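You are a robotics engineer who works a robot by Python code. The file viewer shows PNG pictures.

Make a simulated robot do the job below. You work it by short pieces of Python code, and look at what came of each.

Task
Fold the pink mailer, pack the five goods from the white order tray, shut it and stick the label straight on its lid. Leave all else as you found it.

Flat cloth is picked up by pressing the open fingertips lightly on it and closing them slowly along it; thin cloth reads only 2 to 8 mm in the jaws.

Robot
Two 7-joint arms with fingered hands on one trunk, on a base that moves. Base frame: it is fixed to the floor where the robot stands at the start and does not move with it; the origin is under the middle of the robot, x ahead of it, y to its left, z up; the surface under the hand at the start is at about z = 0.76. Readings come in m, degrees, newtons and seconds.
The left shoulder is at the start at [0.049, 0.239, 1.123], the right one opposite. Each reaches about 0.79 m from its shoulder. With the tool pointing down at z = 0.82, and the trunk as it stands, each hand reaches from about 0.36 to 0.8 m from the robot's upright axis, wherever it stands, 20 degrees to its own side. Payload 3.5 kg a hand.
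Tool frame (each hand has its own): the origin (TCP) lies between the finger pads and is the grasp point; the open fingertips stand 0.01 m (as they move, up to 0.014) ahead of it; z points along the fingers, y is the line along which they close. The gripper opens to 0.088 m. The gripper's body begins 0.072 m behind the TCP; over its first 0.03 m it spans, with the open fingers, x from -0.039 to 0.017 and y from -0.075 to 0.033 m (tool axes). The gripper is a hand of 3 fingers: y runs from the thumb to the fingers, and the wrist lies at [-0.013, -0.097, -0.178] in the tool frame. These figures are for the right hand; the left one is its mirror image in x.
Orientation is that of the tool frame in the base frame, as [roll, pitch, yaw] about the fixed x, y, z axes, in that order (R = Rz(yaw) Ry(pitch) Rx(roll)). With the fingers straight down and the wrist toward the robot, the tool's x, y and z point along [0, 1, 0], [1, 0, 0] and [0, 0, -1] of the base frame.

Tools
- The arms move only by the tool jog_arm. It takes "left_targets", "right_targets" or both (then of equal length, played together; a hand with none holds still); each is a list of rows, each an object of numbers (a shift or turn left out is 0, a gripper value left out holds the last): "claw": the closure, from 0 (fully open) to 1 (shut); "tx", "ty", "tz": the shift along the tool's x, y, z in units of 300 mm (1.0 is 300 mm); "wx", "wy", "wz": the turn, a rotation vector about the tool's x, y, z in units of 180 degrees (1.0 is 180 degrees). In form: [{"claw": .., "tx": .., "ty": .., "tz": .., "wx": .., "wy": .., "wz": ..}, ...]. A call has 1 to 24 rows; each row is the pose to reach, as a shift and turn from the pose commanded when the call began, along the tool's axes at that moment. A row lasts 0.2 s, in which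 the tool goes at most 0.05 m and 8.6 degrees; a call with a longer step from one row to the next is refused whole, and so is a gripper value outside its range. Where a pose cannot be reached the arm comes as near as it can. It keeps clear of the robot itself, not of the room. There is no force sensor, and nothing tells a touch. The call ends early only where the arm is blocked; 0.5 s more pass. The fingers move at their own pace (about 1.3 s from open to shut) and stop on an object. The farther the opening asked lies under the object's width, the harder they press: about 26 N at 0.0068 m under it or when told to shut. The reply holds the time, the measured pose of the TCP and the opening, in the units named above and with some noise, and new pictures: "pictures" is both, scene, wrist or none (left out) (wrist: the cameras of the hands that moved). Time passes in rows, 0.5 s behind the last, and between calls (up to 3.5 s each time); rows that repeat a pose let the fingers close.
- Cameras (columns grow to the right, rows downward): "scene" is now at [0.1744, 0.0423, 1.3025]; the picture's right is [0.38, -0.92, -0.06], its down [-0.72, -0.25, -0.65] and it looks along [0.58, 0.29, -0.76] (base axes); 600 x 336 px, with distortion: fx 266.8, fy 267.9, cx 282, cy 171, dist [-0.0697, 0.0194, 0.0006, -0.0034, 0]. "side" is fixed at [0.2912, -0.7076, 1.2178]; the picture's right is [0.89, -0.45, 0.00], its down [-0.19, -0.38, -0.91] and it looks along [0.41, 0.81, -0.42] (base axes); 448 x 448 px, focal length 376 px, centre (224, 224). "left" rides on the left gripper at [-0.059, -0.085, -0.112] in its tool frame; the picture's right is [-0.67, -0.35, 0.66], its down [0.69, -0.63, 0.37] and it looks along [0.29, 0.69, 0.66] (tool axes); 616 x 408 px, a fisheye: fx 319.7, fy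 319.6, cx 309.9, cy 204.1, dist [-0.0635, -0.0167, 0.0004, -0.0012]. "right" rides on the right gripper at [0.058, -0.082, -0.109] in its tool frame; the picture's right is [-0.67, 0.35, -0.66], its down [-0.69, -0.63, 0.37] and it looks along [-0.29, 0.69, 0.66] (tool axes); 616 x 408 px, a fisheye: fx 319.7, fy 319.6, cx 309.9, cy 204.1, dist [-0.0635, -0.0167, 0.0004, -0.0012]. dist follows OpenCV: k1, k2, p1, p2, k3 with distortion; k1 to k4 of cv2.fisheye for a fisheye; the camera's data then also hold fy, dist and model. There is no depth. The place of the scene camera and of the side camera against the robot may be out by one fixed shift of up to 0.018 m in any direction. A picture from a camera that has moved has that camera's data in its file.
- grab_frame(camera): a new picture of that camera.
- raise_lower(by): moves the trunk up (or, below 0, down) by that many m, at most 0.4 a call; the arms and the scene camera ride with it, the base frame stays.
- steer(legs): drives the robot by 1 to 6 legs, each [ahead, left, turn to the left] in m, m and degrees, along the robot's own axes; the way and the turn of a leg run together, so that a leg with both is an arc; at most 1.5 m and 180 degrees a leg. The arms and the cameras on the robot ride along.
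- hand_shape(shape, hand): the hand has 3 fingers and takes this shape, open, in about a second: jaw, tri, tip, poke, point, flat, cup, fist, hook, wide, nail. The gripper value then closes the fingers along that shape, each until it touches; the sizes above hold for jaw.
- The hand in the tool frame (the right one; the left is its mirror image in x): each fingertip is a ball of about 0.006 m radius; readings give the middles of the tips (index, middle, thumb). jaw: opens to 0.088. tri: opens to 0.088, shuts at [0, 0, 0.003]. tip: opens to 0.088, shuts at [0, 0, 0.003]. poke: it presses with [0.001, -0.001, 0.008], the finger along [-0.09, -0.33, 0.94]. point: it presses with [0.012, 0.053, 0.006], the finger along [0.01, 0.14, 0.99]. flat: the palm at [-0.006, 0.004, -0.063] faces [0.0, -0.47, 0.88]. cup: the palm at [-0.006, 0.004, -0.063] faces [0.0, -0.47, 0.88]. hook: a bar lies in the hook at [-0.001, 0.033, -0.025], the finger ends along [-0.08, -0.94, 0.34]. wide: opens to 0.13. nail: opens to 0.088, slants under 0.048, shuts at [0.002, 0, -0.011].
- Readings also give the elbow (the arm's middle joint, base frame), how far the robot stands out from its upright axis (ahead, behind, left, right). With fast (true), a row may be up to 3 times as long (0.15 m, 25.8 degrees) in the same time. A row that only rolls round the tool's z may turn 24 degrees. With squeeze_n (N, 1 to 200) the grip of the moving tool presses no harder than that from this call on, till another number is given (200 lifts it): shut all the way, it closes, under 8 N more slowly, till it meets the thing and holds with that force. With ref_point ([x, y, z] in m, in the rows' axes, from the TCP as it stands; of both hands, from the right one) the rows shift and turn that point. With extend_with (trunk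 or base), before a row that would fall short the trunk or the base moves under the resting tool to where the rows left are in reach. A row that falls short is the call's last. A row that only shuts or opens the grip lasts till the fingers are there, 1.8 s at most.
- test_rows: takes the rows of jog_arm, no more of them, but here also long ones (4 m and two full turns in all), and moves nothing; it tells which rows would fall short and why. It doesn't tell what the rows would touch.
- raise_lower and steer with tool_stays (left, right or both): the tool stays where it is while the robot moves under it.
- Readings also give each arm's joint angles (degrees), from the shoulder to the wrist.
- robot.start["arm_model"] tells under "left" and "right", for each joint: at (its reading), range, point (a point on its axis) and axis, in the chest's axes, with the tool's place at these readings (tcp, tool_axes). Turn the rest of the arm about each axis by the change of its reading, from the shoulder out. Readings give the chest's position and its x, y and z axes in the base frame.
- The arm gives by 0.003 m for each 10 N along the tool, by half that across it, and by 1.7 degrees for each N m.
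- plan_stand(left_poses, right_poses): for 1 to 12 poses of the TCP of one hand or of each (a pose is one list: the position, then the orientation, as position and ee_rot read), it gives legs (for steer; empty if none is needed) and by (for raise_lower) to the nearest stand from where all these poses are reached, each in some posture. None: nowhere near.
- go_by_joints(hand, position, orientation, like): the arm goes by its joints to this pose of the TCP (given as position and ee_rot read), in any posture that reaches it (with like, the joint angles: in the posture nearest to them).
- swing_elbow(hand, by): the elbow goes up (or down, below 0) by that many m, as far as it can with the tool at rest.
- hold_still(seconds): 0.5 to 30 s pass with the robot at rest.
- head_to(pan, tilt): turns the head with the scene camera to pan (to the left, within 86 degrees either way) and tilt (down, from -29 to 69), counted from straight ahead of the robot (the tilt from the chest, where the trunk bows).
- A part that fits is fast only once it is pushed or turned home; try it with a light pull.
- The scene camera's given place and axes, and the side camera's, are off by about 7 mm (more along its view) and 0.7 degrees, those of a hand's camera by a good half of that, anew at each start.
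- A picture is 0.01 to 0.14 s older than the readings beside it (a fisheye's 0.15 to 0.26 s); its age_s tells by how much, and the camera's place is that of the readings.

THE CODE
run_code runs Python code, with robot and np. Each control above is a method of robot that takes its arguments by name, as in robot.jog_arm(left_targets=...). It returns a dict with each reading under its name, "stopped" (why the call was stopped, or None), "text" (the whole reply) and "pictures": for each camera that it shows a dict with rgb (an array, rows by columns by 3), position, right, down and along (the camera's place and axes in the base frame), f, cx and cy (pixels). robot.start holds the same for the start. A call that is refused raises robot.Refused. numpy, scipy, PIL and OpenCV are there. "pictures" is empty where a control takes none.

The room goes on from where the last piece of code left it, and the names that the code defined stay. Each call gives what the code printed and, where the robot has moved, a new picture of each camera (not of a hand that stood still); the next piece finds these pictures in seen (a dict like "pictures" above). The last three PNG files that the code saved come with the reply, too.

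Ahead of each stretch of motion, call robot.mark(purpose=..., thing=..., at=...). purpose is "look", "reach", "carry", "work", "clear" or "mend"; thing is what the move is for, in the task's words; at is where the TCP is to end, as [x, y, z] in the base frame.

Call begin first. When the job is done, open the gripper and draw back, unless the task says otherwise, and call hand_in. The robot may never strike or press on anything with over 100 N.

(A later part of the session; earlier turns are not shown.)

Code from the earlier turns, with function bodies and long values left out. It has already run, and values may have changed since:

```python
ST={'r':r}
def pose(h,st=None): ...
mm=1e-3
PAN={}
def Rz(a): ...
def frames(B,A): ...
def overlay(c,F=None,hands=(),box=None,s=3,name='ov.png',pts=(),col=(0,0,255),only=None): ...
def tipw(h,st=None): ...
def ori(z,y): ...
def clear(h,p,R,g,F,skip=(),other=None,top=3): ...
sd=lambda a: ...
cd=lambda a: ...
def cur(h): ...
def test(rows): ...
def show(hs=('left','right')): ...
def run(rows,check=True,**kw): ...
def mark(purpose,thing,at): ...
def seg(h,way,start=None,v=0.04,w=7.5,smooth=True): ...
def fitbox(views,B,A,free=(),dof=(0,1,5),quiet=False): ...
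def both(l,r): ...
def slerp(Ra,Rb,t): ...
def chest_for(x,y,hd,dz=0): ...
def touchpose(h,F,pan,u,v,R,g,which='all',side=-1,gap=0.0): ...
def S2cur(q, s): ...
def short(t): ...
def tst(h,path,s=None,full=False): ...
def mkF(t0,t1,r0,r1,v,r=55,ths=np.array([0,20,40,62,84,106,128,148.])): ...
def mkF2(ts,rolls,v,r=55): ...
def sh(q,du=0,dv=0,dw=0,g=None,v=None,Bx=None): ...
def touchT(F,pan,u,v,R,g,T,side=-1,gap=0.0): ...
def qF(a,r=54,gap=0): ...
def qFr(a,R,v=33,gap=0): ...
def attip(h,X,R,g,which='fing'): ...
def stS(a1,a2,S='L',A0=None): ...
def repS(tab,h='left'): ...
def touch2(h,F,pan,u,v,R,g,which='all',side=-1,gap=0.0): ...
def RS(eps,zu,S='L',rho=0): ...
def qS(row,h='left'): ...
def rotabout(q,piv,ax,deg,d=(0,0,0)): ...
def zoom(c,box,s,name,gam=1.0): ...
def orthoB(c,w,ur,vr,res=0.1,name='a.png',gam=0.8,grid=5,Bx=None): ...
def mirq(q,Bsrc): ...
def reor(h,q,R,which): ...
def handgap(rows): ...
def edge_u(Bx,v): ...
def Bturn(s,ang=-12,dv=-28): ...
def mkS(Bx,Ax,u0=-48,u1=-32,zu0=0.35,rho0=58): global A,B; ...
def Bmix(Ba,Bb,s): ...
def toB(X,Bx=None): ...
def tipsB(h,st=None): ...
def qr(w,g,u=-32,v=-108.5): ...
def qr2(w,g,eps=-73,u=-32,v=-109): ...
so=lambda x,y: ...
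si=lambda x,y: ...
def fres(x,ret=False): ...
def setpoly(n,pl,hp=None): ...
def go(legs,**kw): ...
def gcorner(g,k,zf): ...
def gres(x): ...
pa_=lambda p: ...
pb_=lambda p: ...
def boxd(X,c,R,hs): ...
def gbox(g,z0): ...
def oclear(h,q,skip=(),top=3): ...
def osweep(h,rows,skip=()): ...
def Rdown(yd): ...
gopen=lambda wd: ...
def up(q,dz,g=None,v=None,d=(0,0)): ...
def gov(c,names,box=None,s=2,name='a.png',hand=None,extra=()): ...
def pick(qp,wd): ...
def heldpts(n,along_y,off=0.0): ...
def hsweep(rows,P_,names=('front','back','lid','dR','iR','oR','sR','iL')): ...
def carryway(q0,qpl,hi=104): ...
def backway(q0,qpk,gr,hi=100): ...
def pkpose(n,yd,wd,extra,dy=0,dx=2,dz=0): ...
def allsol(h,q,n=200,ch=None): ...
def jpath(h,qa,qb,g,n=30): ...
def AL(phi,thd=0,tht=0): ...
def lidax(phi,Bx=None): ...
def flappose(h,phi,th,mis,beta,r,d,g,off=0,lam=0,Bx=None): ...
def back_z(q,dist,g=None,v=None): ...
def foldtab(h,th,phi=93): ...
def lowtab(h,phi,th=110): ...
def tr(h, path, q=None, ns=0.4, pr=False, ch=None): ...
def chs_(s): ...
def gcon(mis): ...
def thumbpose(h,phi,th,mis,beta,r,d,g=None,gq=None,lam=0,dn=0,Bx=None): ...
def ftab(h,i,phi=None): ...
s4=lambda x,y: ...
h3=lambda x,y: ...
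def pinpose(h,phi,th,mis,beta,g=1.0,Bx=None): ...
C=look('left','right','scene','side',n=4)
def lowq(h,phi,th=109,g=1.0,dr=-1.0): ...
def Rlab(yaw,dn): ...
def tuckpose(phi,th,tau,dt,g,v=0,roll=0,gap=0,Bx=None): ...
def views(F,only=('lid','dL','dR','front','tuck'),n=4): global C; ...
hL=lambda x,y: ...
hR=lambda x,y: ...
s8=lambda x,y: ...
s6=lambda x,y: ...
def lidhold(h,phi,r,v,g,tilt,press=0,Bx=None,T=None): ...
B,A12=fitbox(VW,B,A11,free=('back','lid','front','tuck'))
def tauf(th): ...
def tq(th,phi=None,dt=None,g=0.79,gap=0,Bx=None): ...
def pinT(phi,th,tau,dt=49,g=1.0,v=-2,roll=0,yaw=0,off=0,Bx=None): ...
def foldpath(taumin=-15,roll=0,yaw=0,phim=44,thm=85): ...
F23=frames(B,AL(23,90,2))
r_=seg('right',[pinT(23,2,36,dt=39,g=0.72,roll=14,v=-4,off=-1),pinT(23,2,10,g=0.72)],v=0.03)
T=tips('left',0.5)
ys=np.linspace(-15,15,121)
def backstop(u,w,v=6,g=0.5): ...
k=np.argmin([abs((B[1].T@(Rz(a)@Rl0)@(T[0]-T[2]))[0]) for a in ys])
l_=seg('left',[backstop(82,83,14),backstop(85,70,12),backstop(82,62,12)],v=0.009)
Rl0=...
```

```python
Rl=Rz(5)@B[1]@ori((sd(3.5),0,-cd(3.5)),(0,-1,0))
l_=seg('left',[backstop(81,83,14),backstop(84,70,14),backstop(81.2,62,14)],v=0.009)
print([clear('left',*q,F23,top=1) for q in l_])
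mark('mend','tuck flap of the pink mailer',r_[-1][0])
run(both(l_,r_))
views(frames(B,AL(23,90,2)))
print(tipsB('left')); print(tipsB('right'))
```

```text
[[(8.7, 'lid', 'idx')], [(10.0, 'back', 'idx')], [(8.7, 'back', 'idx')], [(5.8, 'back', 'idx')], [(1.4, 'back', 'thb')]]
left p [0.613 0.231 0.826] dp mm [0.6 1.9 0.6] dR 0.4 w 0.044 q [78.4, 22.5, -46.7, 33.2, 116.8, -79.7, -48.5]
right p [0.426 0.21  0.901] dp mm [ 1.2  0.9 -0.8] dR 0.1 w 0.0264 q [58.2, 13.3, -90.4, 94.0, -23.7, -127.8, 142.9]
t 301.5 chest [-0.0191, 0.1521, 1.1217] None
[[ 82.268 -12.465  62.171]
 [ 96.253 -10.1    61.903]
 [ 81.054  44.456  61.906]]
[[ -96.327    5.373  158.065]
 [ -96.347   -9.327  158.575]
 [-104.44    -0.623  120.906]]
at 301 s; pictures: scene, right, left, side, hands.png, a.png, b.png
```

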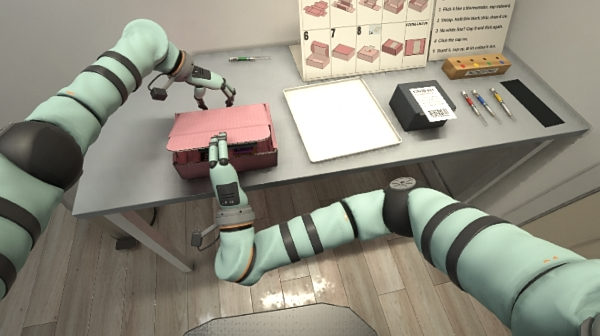

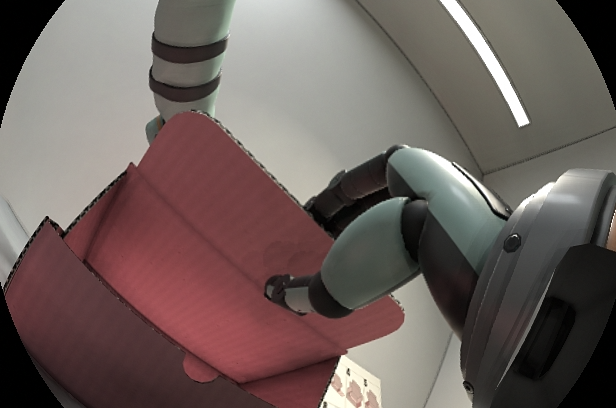

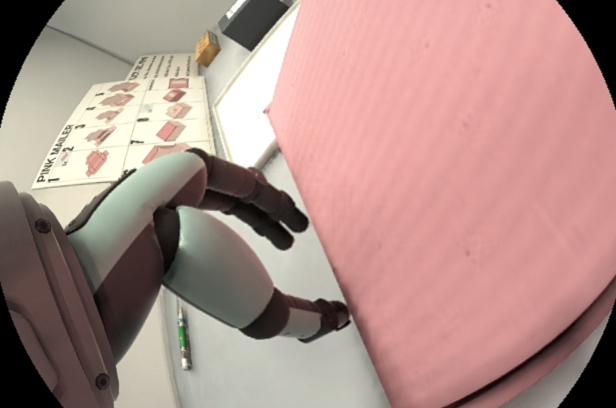

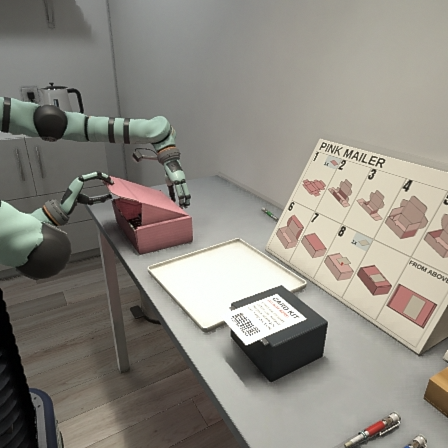

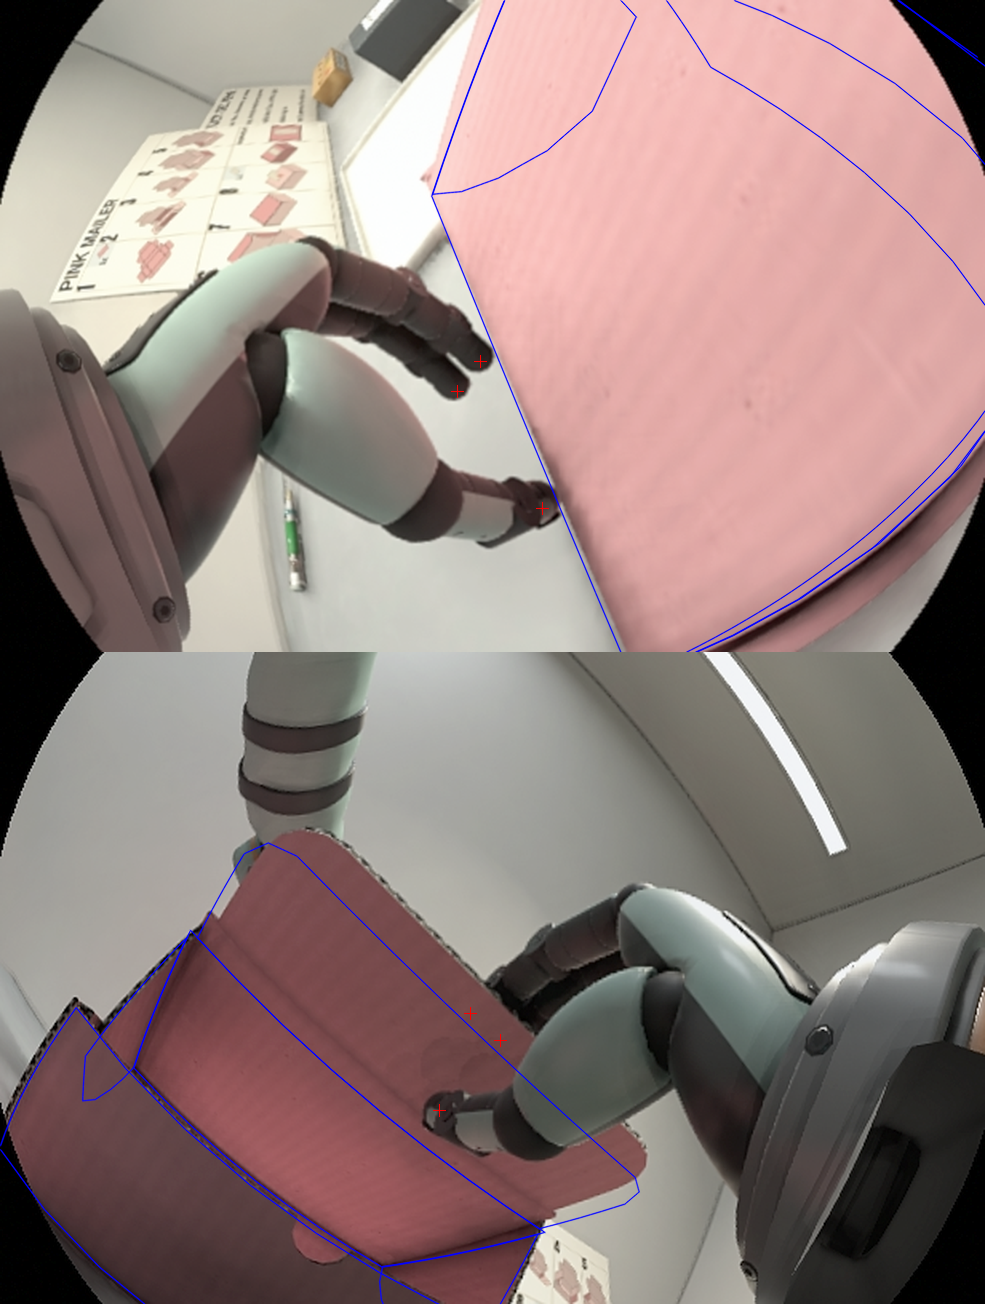

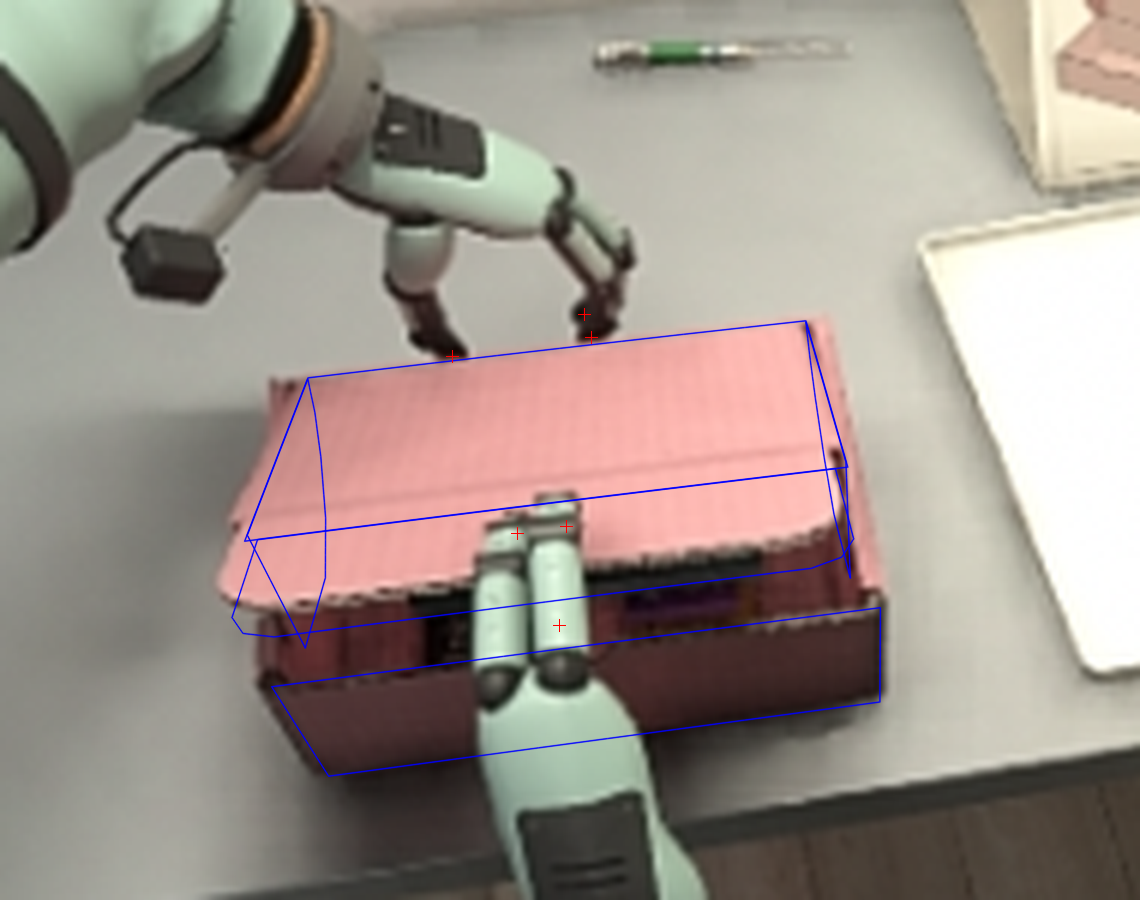

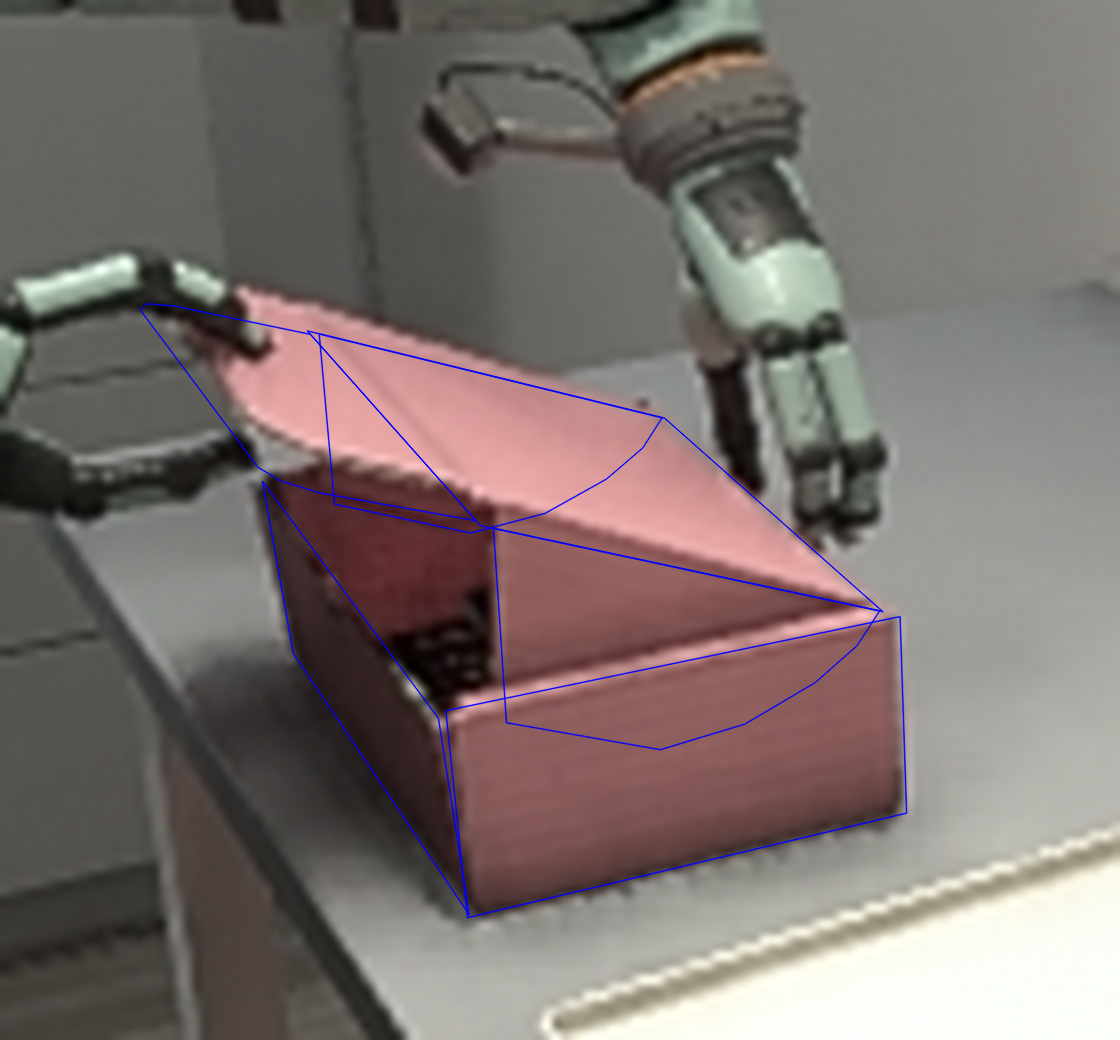

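```python
g0=pinT(26.5,1,12,g=1.0)
r0=[(0.5*(cur('right')[0]+g0[0]),slerp(cur('right')[1],g0[1],0.5),0.86),(g0[0],g0[1],0.95),g0,g0]
K=[(31,10,8),(36,25,1),(40,42,-8),(42,55,-13)]
r1=seg('right',[pinT(*k) for k in K],start=g0,v=0.012,w=5)
print(len(r1))
mark('work','tuck flap of the pink mailer',r1[-1][0])
run({'right':r0+r1},squeeze_n=10)
views(frames(B,AL(42,90,55)))
print(tipsB('left')); print(tipsB('right'))
```

```text
9
right p [0.444 0.211 0.912] dp mm [-3.4  1.3  1.9] dR 0.5 w 0.0104 q [58.0, 8.2, -90.6, 71.1, -40.8, -131.3, 158.1]
t 306.1 chest [-0.0199, 0.1512, 1.1213] None
[[ 83.096 -11.207  61.397]
 [ 96.375  -9.702  62.437]
 [ 82.988  45.115  62.017]]
[[-85.418   5.086 165.858]
 [-84.531  -9.313 165.39 ]
 [-87.313   1.237 153.596]]
at 306 s; pictures: scene, right, side, hands.png, a.png, b.png
```

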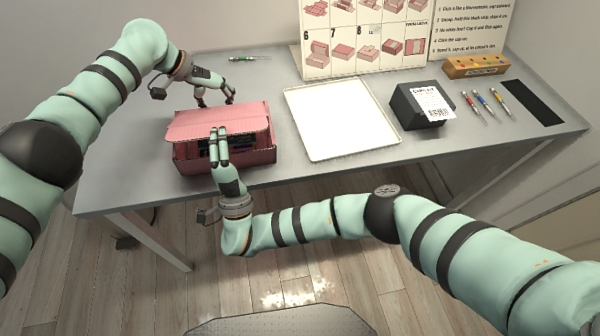

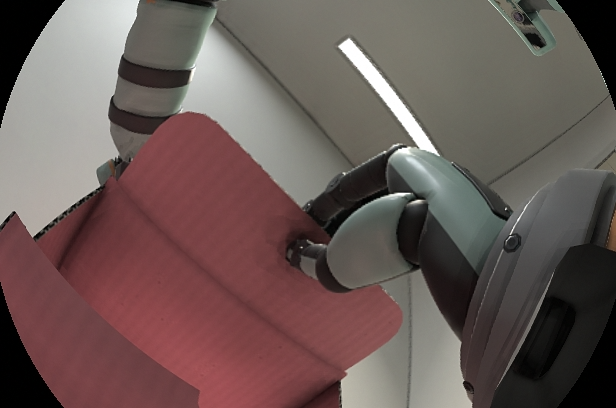

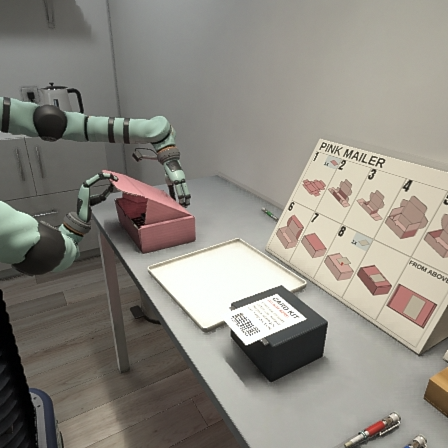

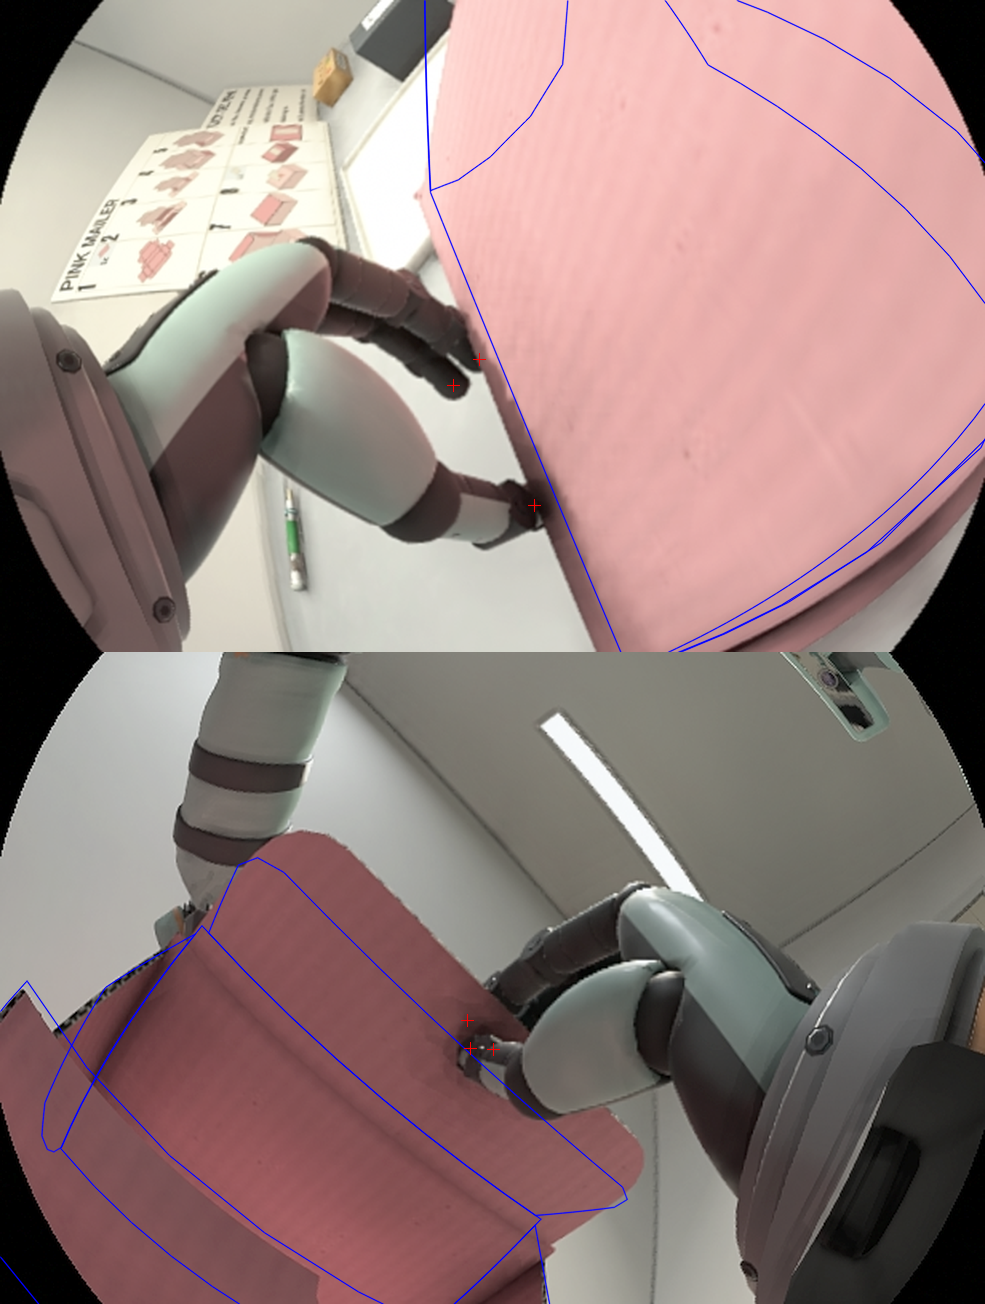

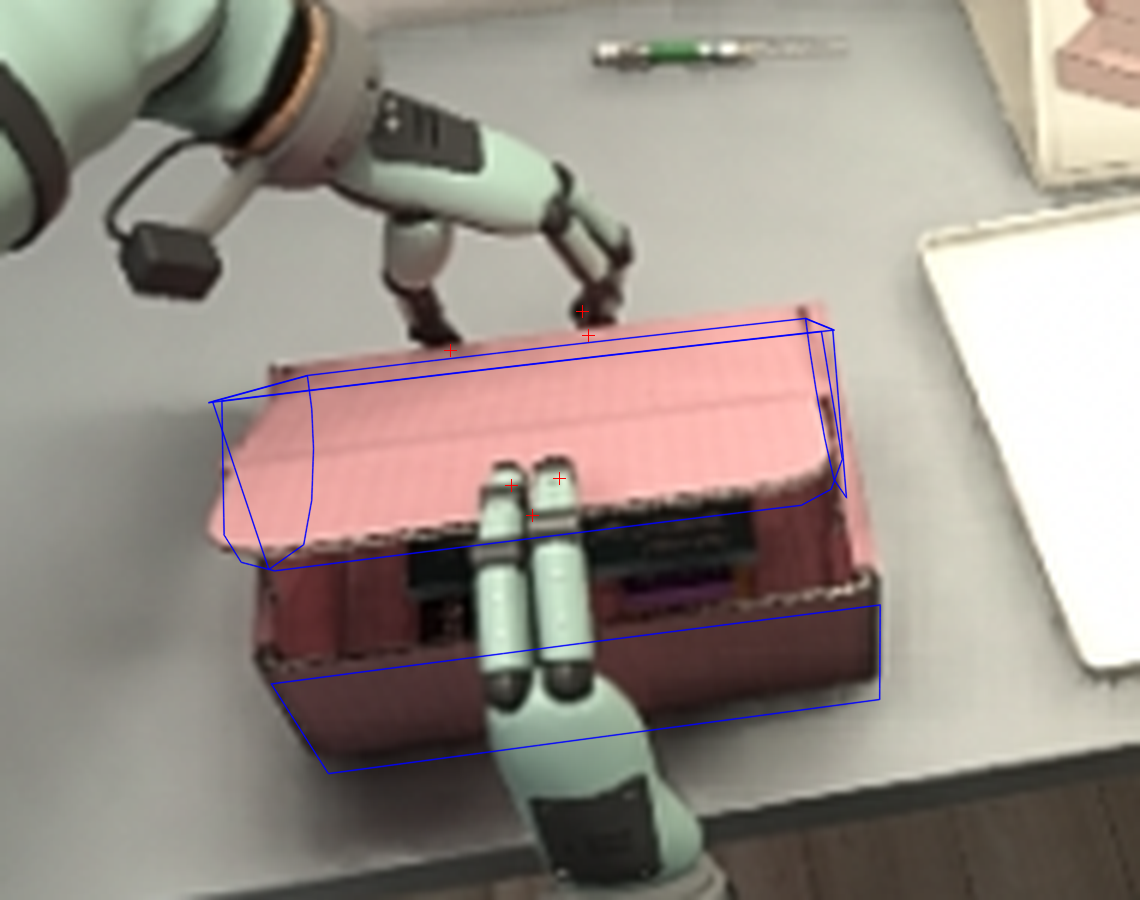

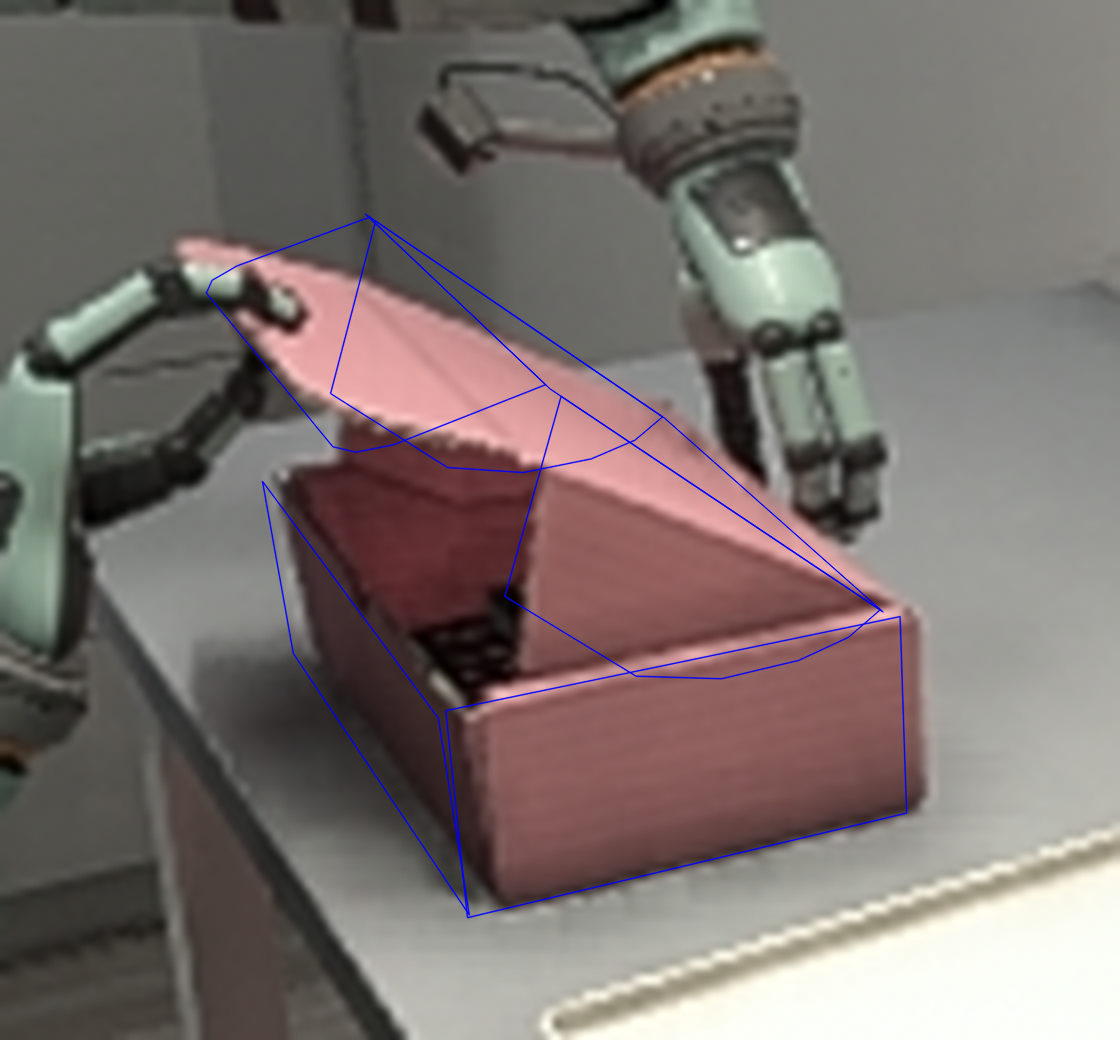

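```python
print(ST['r']['text'])
show()
VW=[(C['right'],{('lid',278.7,100.2):hR(178,926),('lid',278.7,-100.2):hR(554,1249),('front',-138.7,108):hR(24,990)}),
    (C['side'],{('lid',278.7,-100.2):s8(530,464),('lid',141.1,-100.2):s8(897,606),('base',-73.3,-109.5):s8(499,906),('base',73.3,-109.5):s8(925,806)}),
    (C['scene'],{('lid',278.7,100.2):s6(229,463),('lid',141.1,-100.2):s6(803,307),('front',-138.7,-108):s6(877,575),('front',-138.7,108):s6(260,660)})]
print(PAN['front'])
Bn,An=fitbox(VW,B,AL(33,90,13),free=('lid','back'),dof=(0,1,5))
print('phi',180-An['back']-An['lid'])
for th in (13,):
    overlay(C['right'],frames(Bn,dict(An,tuck=th)),(),None,1.8,'ov.png',pts=list(tipw('right')),only=('lid','tuck','front'))
    overlay(C['side'],frames(Bn,dict(An,tuck=th)),(),(80,140,220,270),8,'b.png',only=('lid','tuck','front','oR'),pts=list(tipw('right')))
```

```text
t: 306.1
left_position: [0.6131, 0.2314, 0.8268]
left_ee_rot: [179.7, -3.6, 6.9]
left_gripper_width: 0.0434
left_shape: jaw
left_fingertips: [[-0.004, 0.0269, 0.004], [0.0094, 0.0266, 0.0038], [0.001, -0.0292, 0.0034]]
left_joint angles: [78.5, 22.5, -46.7, 32.9, 116.8, -79.8, -48.6]
left_elbow: [0.3261, 0.407, 1.0385]
right_position: [0.4444, 0.2108, 0.9123]
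right_ee_rot: [76.6, 0.2, 91.9]
right_gripper_width: 0.0104
right_shape: jaw
right_fingertips: [[0.0046, 0.0146, 0.0029], [-0.0098, 0.0139, 0.0036], [0.0008, 0.0031, -0.0018]]
right_joint angles: [58.0, 8.2, -90.6, 71.1, -40.8, -131.3, 158.1]
right_elbow: [0.253, -0.0584, 0.9103]
right joints allow a turn about the tool's z of: [20.0, -160.0]
trunk travel left (down, up): [-0.201, 0.254]
robot x, y, heading: [-0.0475, 0.1535, -0.1]
stands out: [0.704, 0.256, 0.328, 0.303]
chest position: [-0.0199, 0.1512, 1.1213]
chest axes: [[0.9848, 0.0015, -0.1735], [-0.0016, 1.0, -0.0004], [0.1735, 0.0007, 0.9848]]
head pan, tilt: [-8.1, 48.1]
left p [0.613 0.231 0.827] dp mm [0.7 2.3 1.1] dR 0.4 w 0.0434 q [78.5, 22.5, -46.7, 32.9, 116.8, -79.8, -48.6]
right p [0.444 0.211 0.912] dp mm [-3.4  1.3  1.9] dR 0.5 w 0.0104 q [58.0, 8.2, -90.6, 71.1, -40.8, -131.3, 158.1]
t 306.1 chest [-0.0199, 0.1512, 1.1213] None
('base', (np.float64(-72.343), np.float64(0.0)), (-1, 0), [(np.float64(-140.0283), np.float64(-108.019)), (np.float64(-72.343), np.float64(-108.019)), (np.float64(-72.343), np.float64(108.019)), (np.float64(-140.0283), np.float64(108.019))])
box [0.535 0.215 0.761] rpy [0.  0.  2.7] {'back': 94.0, 'lid': 54.8, 'ebL': 90.0, 'ebR': 90.0, 'oL': 90.0, 'front': 87.4, 'efL': 90.0, 'efR': 90.0, 'sL': 90.0, 'iL': 90.0, 'oR': 90.0, 'sR': 90.0, 'iR': 90.0, 'dL': 90.0, 'dR': 90.0, 'tuck': 13.0} res [0.4 1.4 1.1 1.6 0.8 0.9 0.3 3.2 1.4 2.4 3.3]
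phi 31.195569079484564
at 306 s; pictures: ov.png, b.png
```

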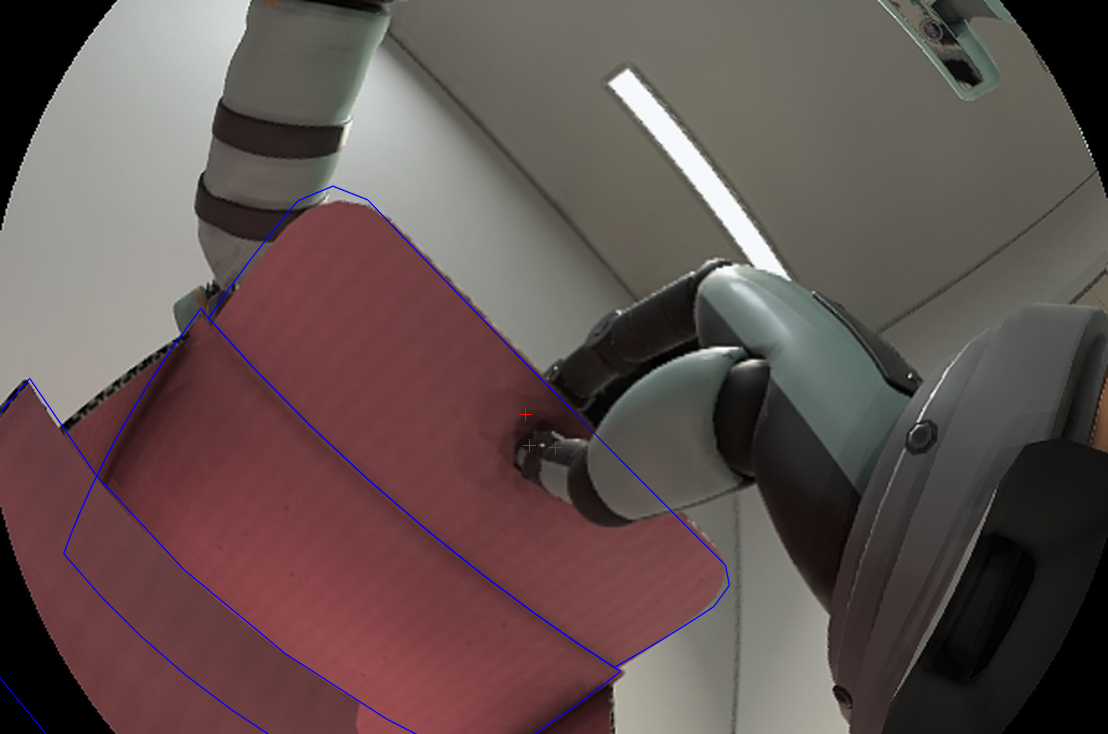

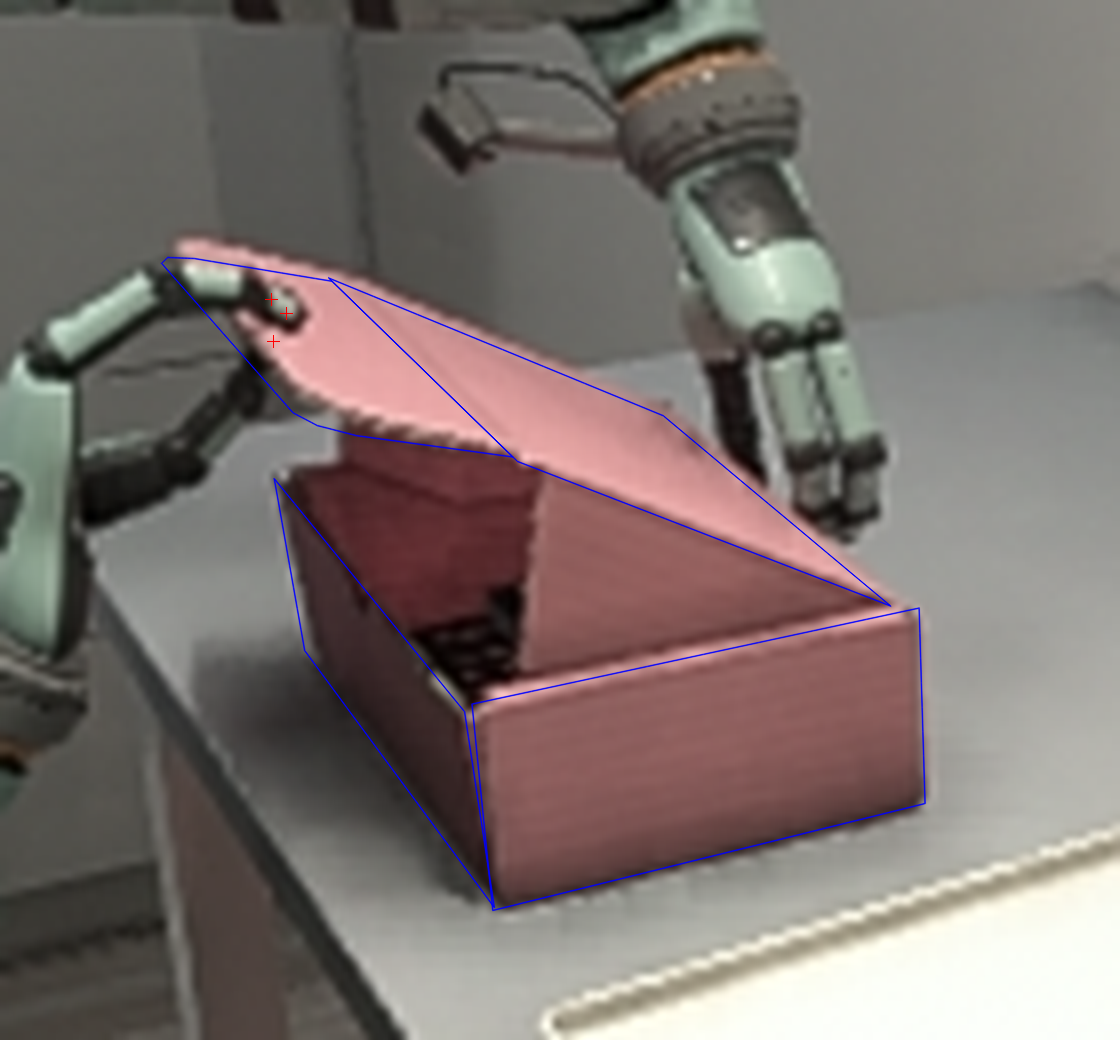

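```python
Bn,An=fitbox(VW,B,AL(33,90,13),free=('lid',),dof=(0,1,5))
print('phi',180-An['back']-An['lid'])
Bp,Ap=fitbox(VW,B,AL(33,90,13),free=('lid',),dof=(0,1,2,4,5))
Tt=np.array(ST['r']['right_fingertips']); PPn=(Tt[:2].mean(0)+Tt[2])/2; print(PPn)
p,R=pose('right'); Pw=p+R@PPn; print(toB(Pw,Bn))
Fq=frames(Bn,dict(An,tuck=13)); print((Pw-Fq['tuck'][0])@Fq['tuck'][1]/mm-[278.7,0,0])
print(toB(np.array(ST['r']['left_fingertips'])@pose('left')[1].T+pose('left')[0],Bn))
overlay(C['left'],Fq,(),(200,60,460,408),3,'ov.png',pts=list(tipw('left')),only=('lid','back','sR'))
overlay(C['scene'],Fq,(),(150,80,300,190),7,'a.png',only=('lid','tuck','front','sL','sR'))
```

```text
box [0.533 0.214 0.761] rpy [0.  0.  2.5] {'back': 90.8, 'lid': 57.8, 'ebL': 90.0, 'ebR': 90.0, 'oL': 90.0, 'front': 87.4, 'efL': 90.0, 'efR': 90.0, 'sL': 90.0, 'iL': 90.0, 'oR': 90.0, 'sR': 90.0, 'iR': 90.0, 'dL': 90.0, 'dR': 90.0, 'tuck': 13.0} res [3.2 2.9 0.  1.  0.1 1.8 0.6 1.9 0.8 3.2 3.8]
phi 31.446411122830668
box [0.535 0.214 0.763] rpy [ 0.  -1.   2.1] {'back': 90.8, 'lid': 58.4, 'ebL': 90.0, 'ebR': 90.0, 'oL': 90.0, 'front': 87.4, 'efL': 90.0, 'efR': 90.0, 'sL': 90.0, 'iL': 90.0, 'oR': 90.0, 'sR': 90.0, 'iR': 90.0, 'dL': 90.0, 'dR': 90.0, 'tuck': 13.0} res [2.3 0.9 0.5 1.7 1.1 1.4 1.  2.3 0.8 3.1 3.1]
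[-0.001  0.009  0.001]
[[-90.52   -0.479 159.61 ]]
[48.28  -0.479 -3.993]
[[ 78.56  -13.513  61.397]
 [ 91.858 -12.186  62.437]
 [ 79.206  42.806  62.017]]
at 306 s; pictures: ov.png, a.png
```

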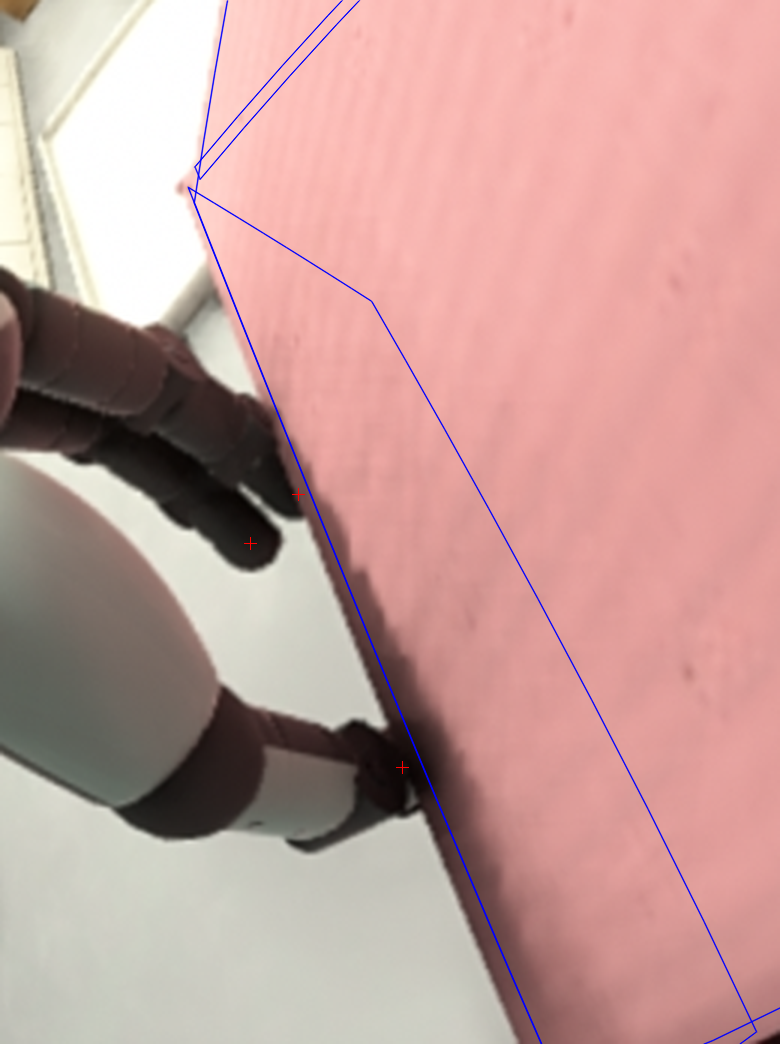

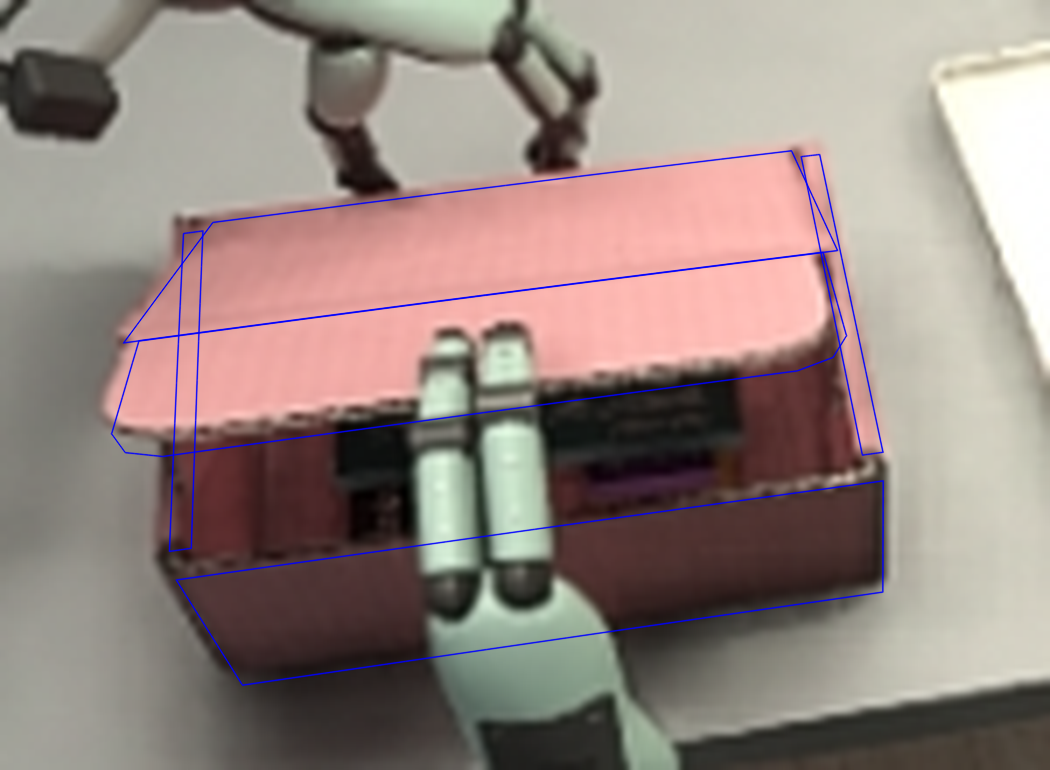

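```python
B=Bn; PP=PPn.copy()
K=[(37,30,-13),(40,45,-14),(42,58,-15)]
r1=seg('right',[pinT(*k,dt=48.3,v=-1) for k in K],v=0.006,w=5)
print(len(r1),[np.round(toB(q[0])[0]) for q in [cur('right')]+r1])
mark('work','tuck flap of the pink mailer',r1[-1][0])
run({'right':r1}); show(['left'])
views(frames(B,AL(42,90,58)))
print(tipsB('left')); print(tipsB('right')); print(ST['r']['right_fingertips'],ST['r']['left_fingertips'])
```

```text
3 [array([-86.,  -1., 149.]), array([-83.,  -0., 147.]), array([-79.,  -0., 143.]), array([-76.,  -0., 139.])]
right p [0.455 0.211 0.901] dp mm [-2.6  0.4  1.1] dR 0.2 w 0.0093 q [57.1, 5.9, -89.5, 63.8, -42.8, -130.9, 163.2]
t 307.2 chest [-0.02, 0.1519, 1.1211] None
left p [0.616 0.231 0.825] dp mm [ 3.1  1.8 -0.3] dR 0.3 w 0.0431 q [78.7, 22.4, -46.6, 32.5, 116.8, -79.8, -48.8]
t 307.2 chest [-0.02, 0.1519, 1.1211] None
[[ 80.564 -15.145  60.683]
 [ 94.229 -12.791  61.02 ]
 [ 82.219  41.757  62.157]]
[[-79.247   4.951 154.871]
 [-79.271  -8.349 154.921]
 [-78.198   1.897 141.583]]
[[0.0046, 0.0146, 0.0029], [-0.0087, 0.0147, 0.0029], [0.0015, 0.0015, 0.0005]] [[-0.0044, 0.0279, 0.0033], [0.0094, 0.0266, 0.0038], [0.0017, -0.0287, 0.0019]]
at 307 s; pictures: scene, right, side, hands.png, a.png, b.png
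```

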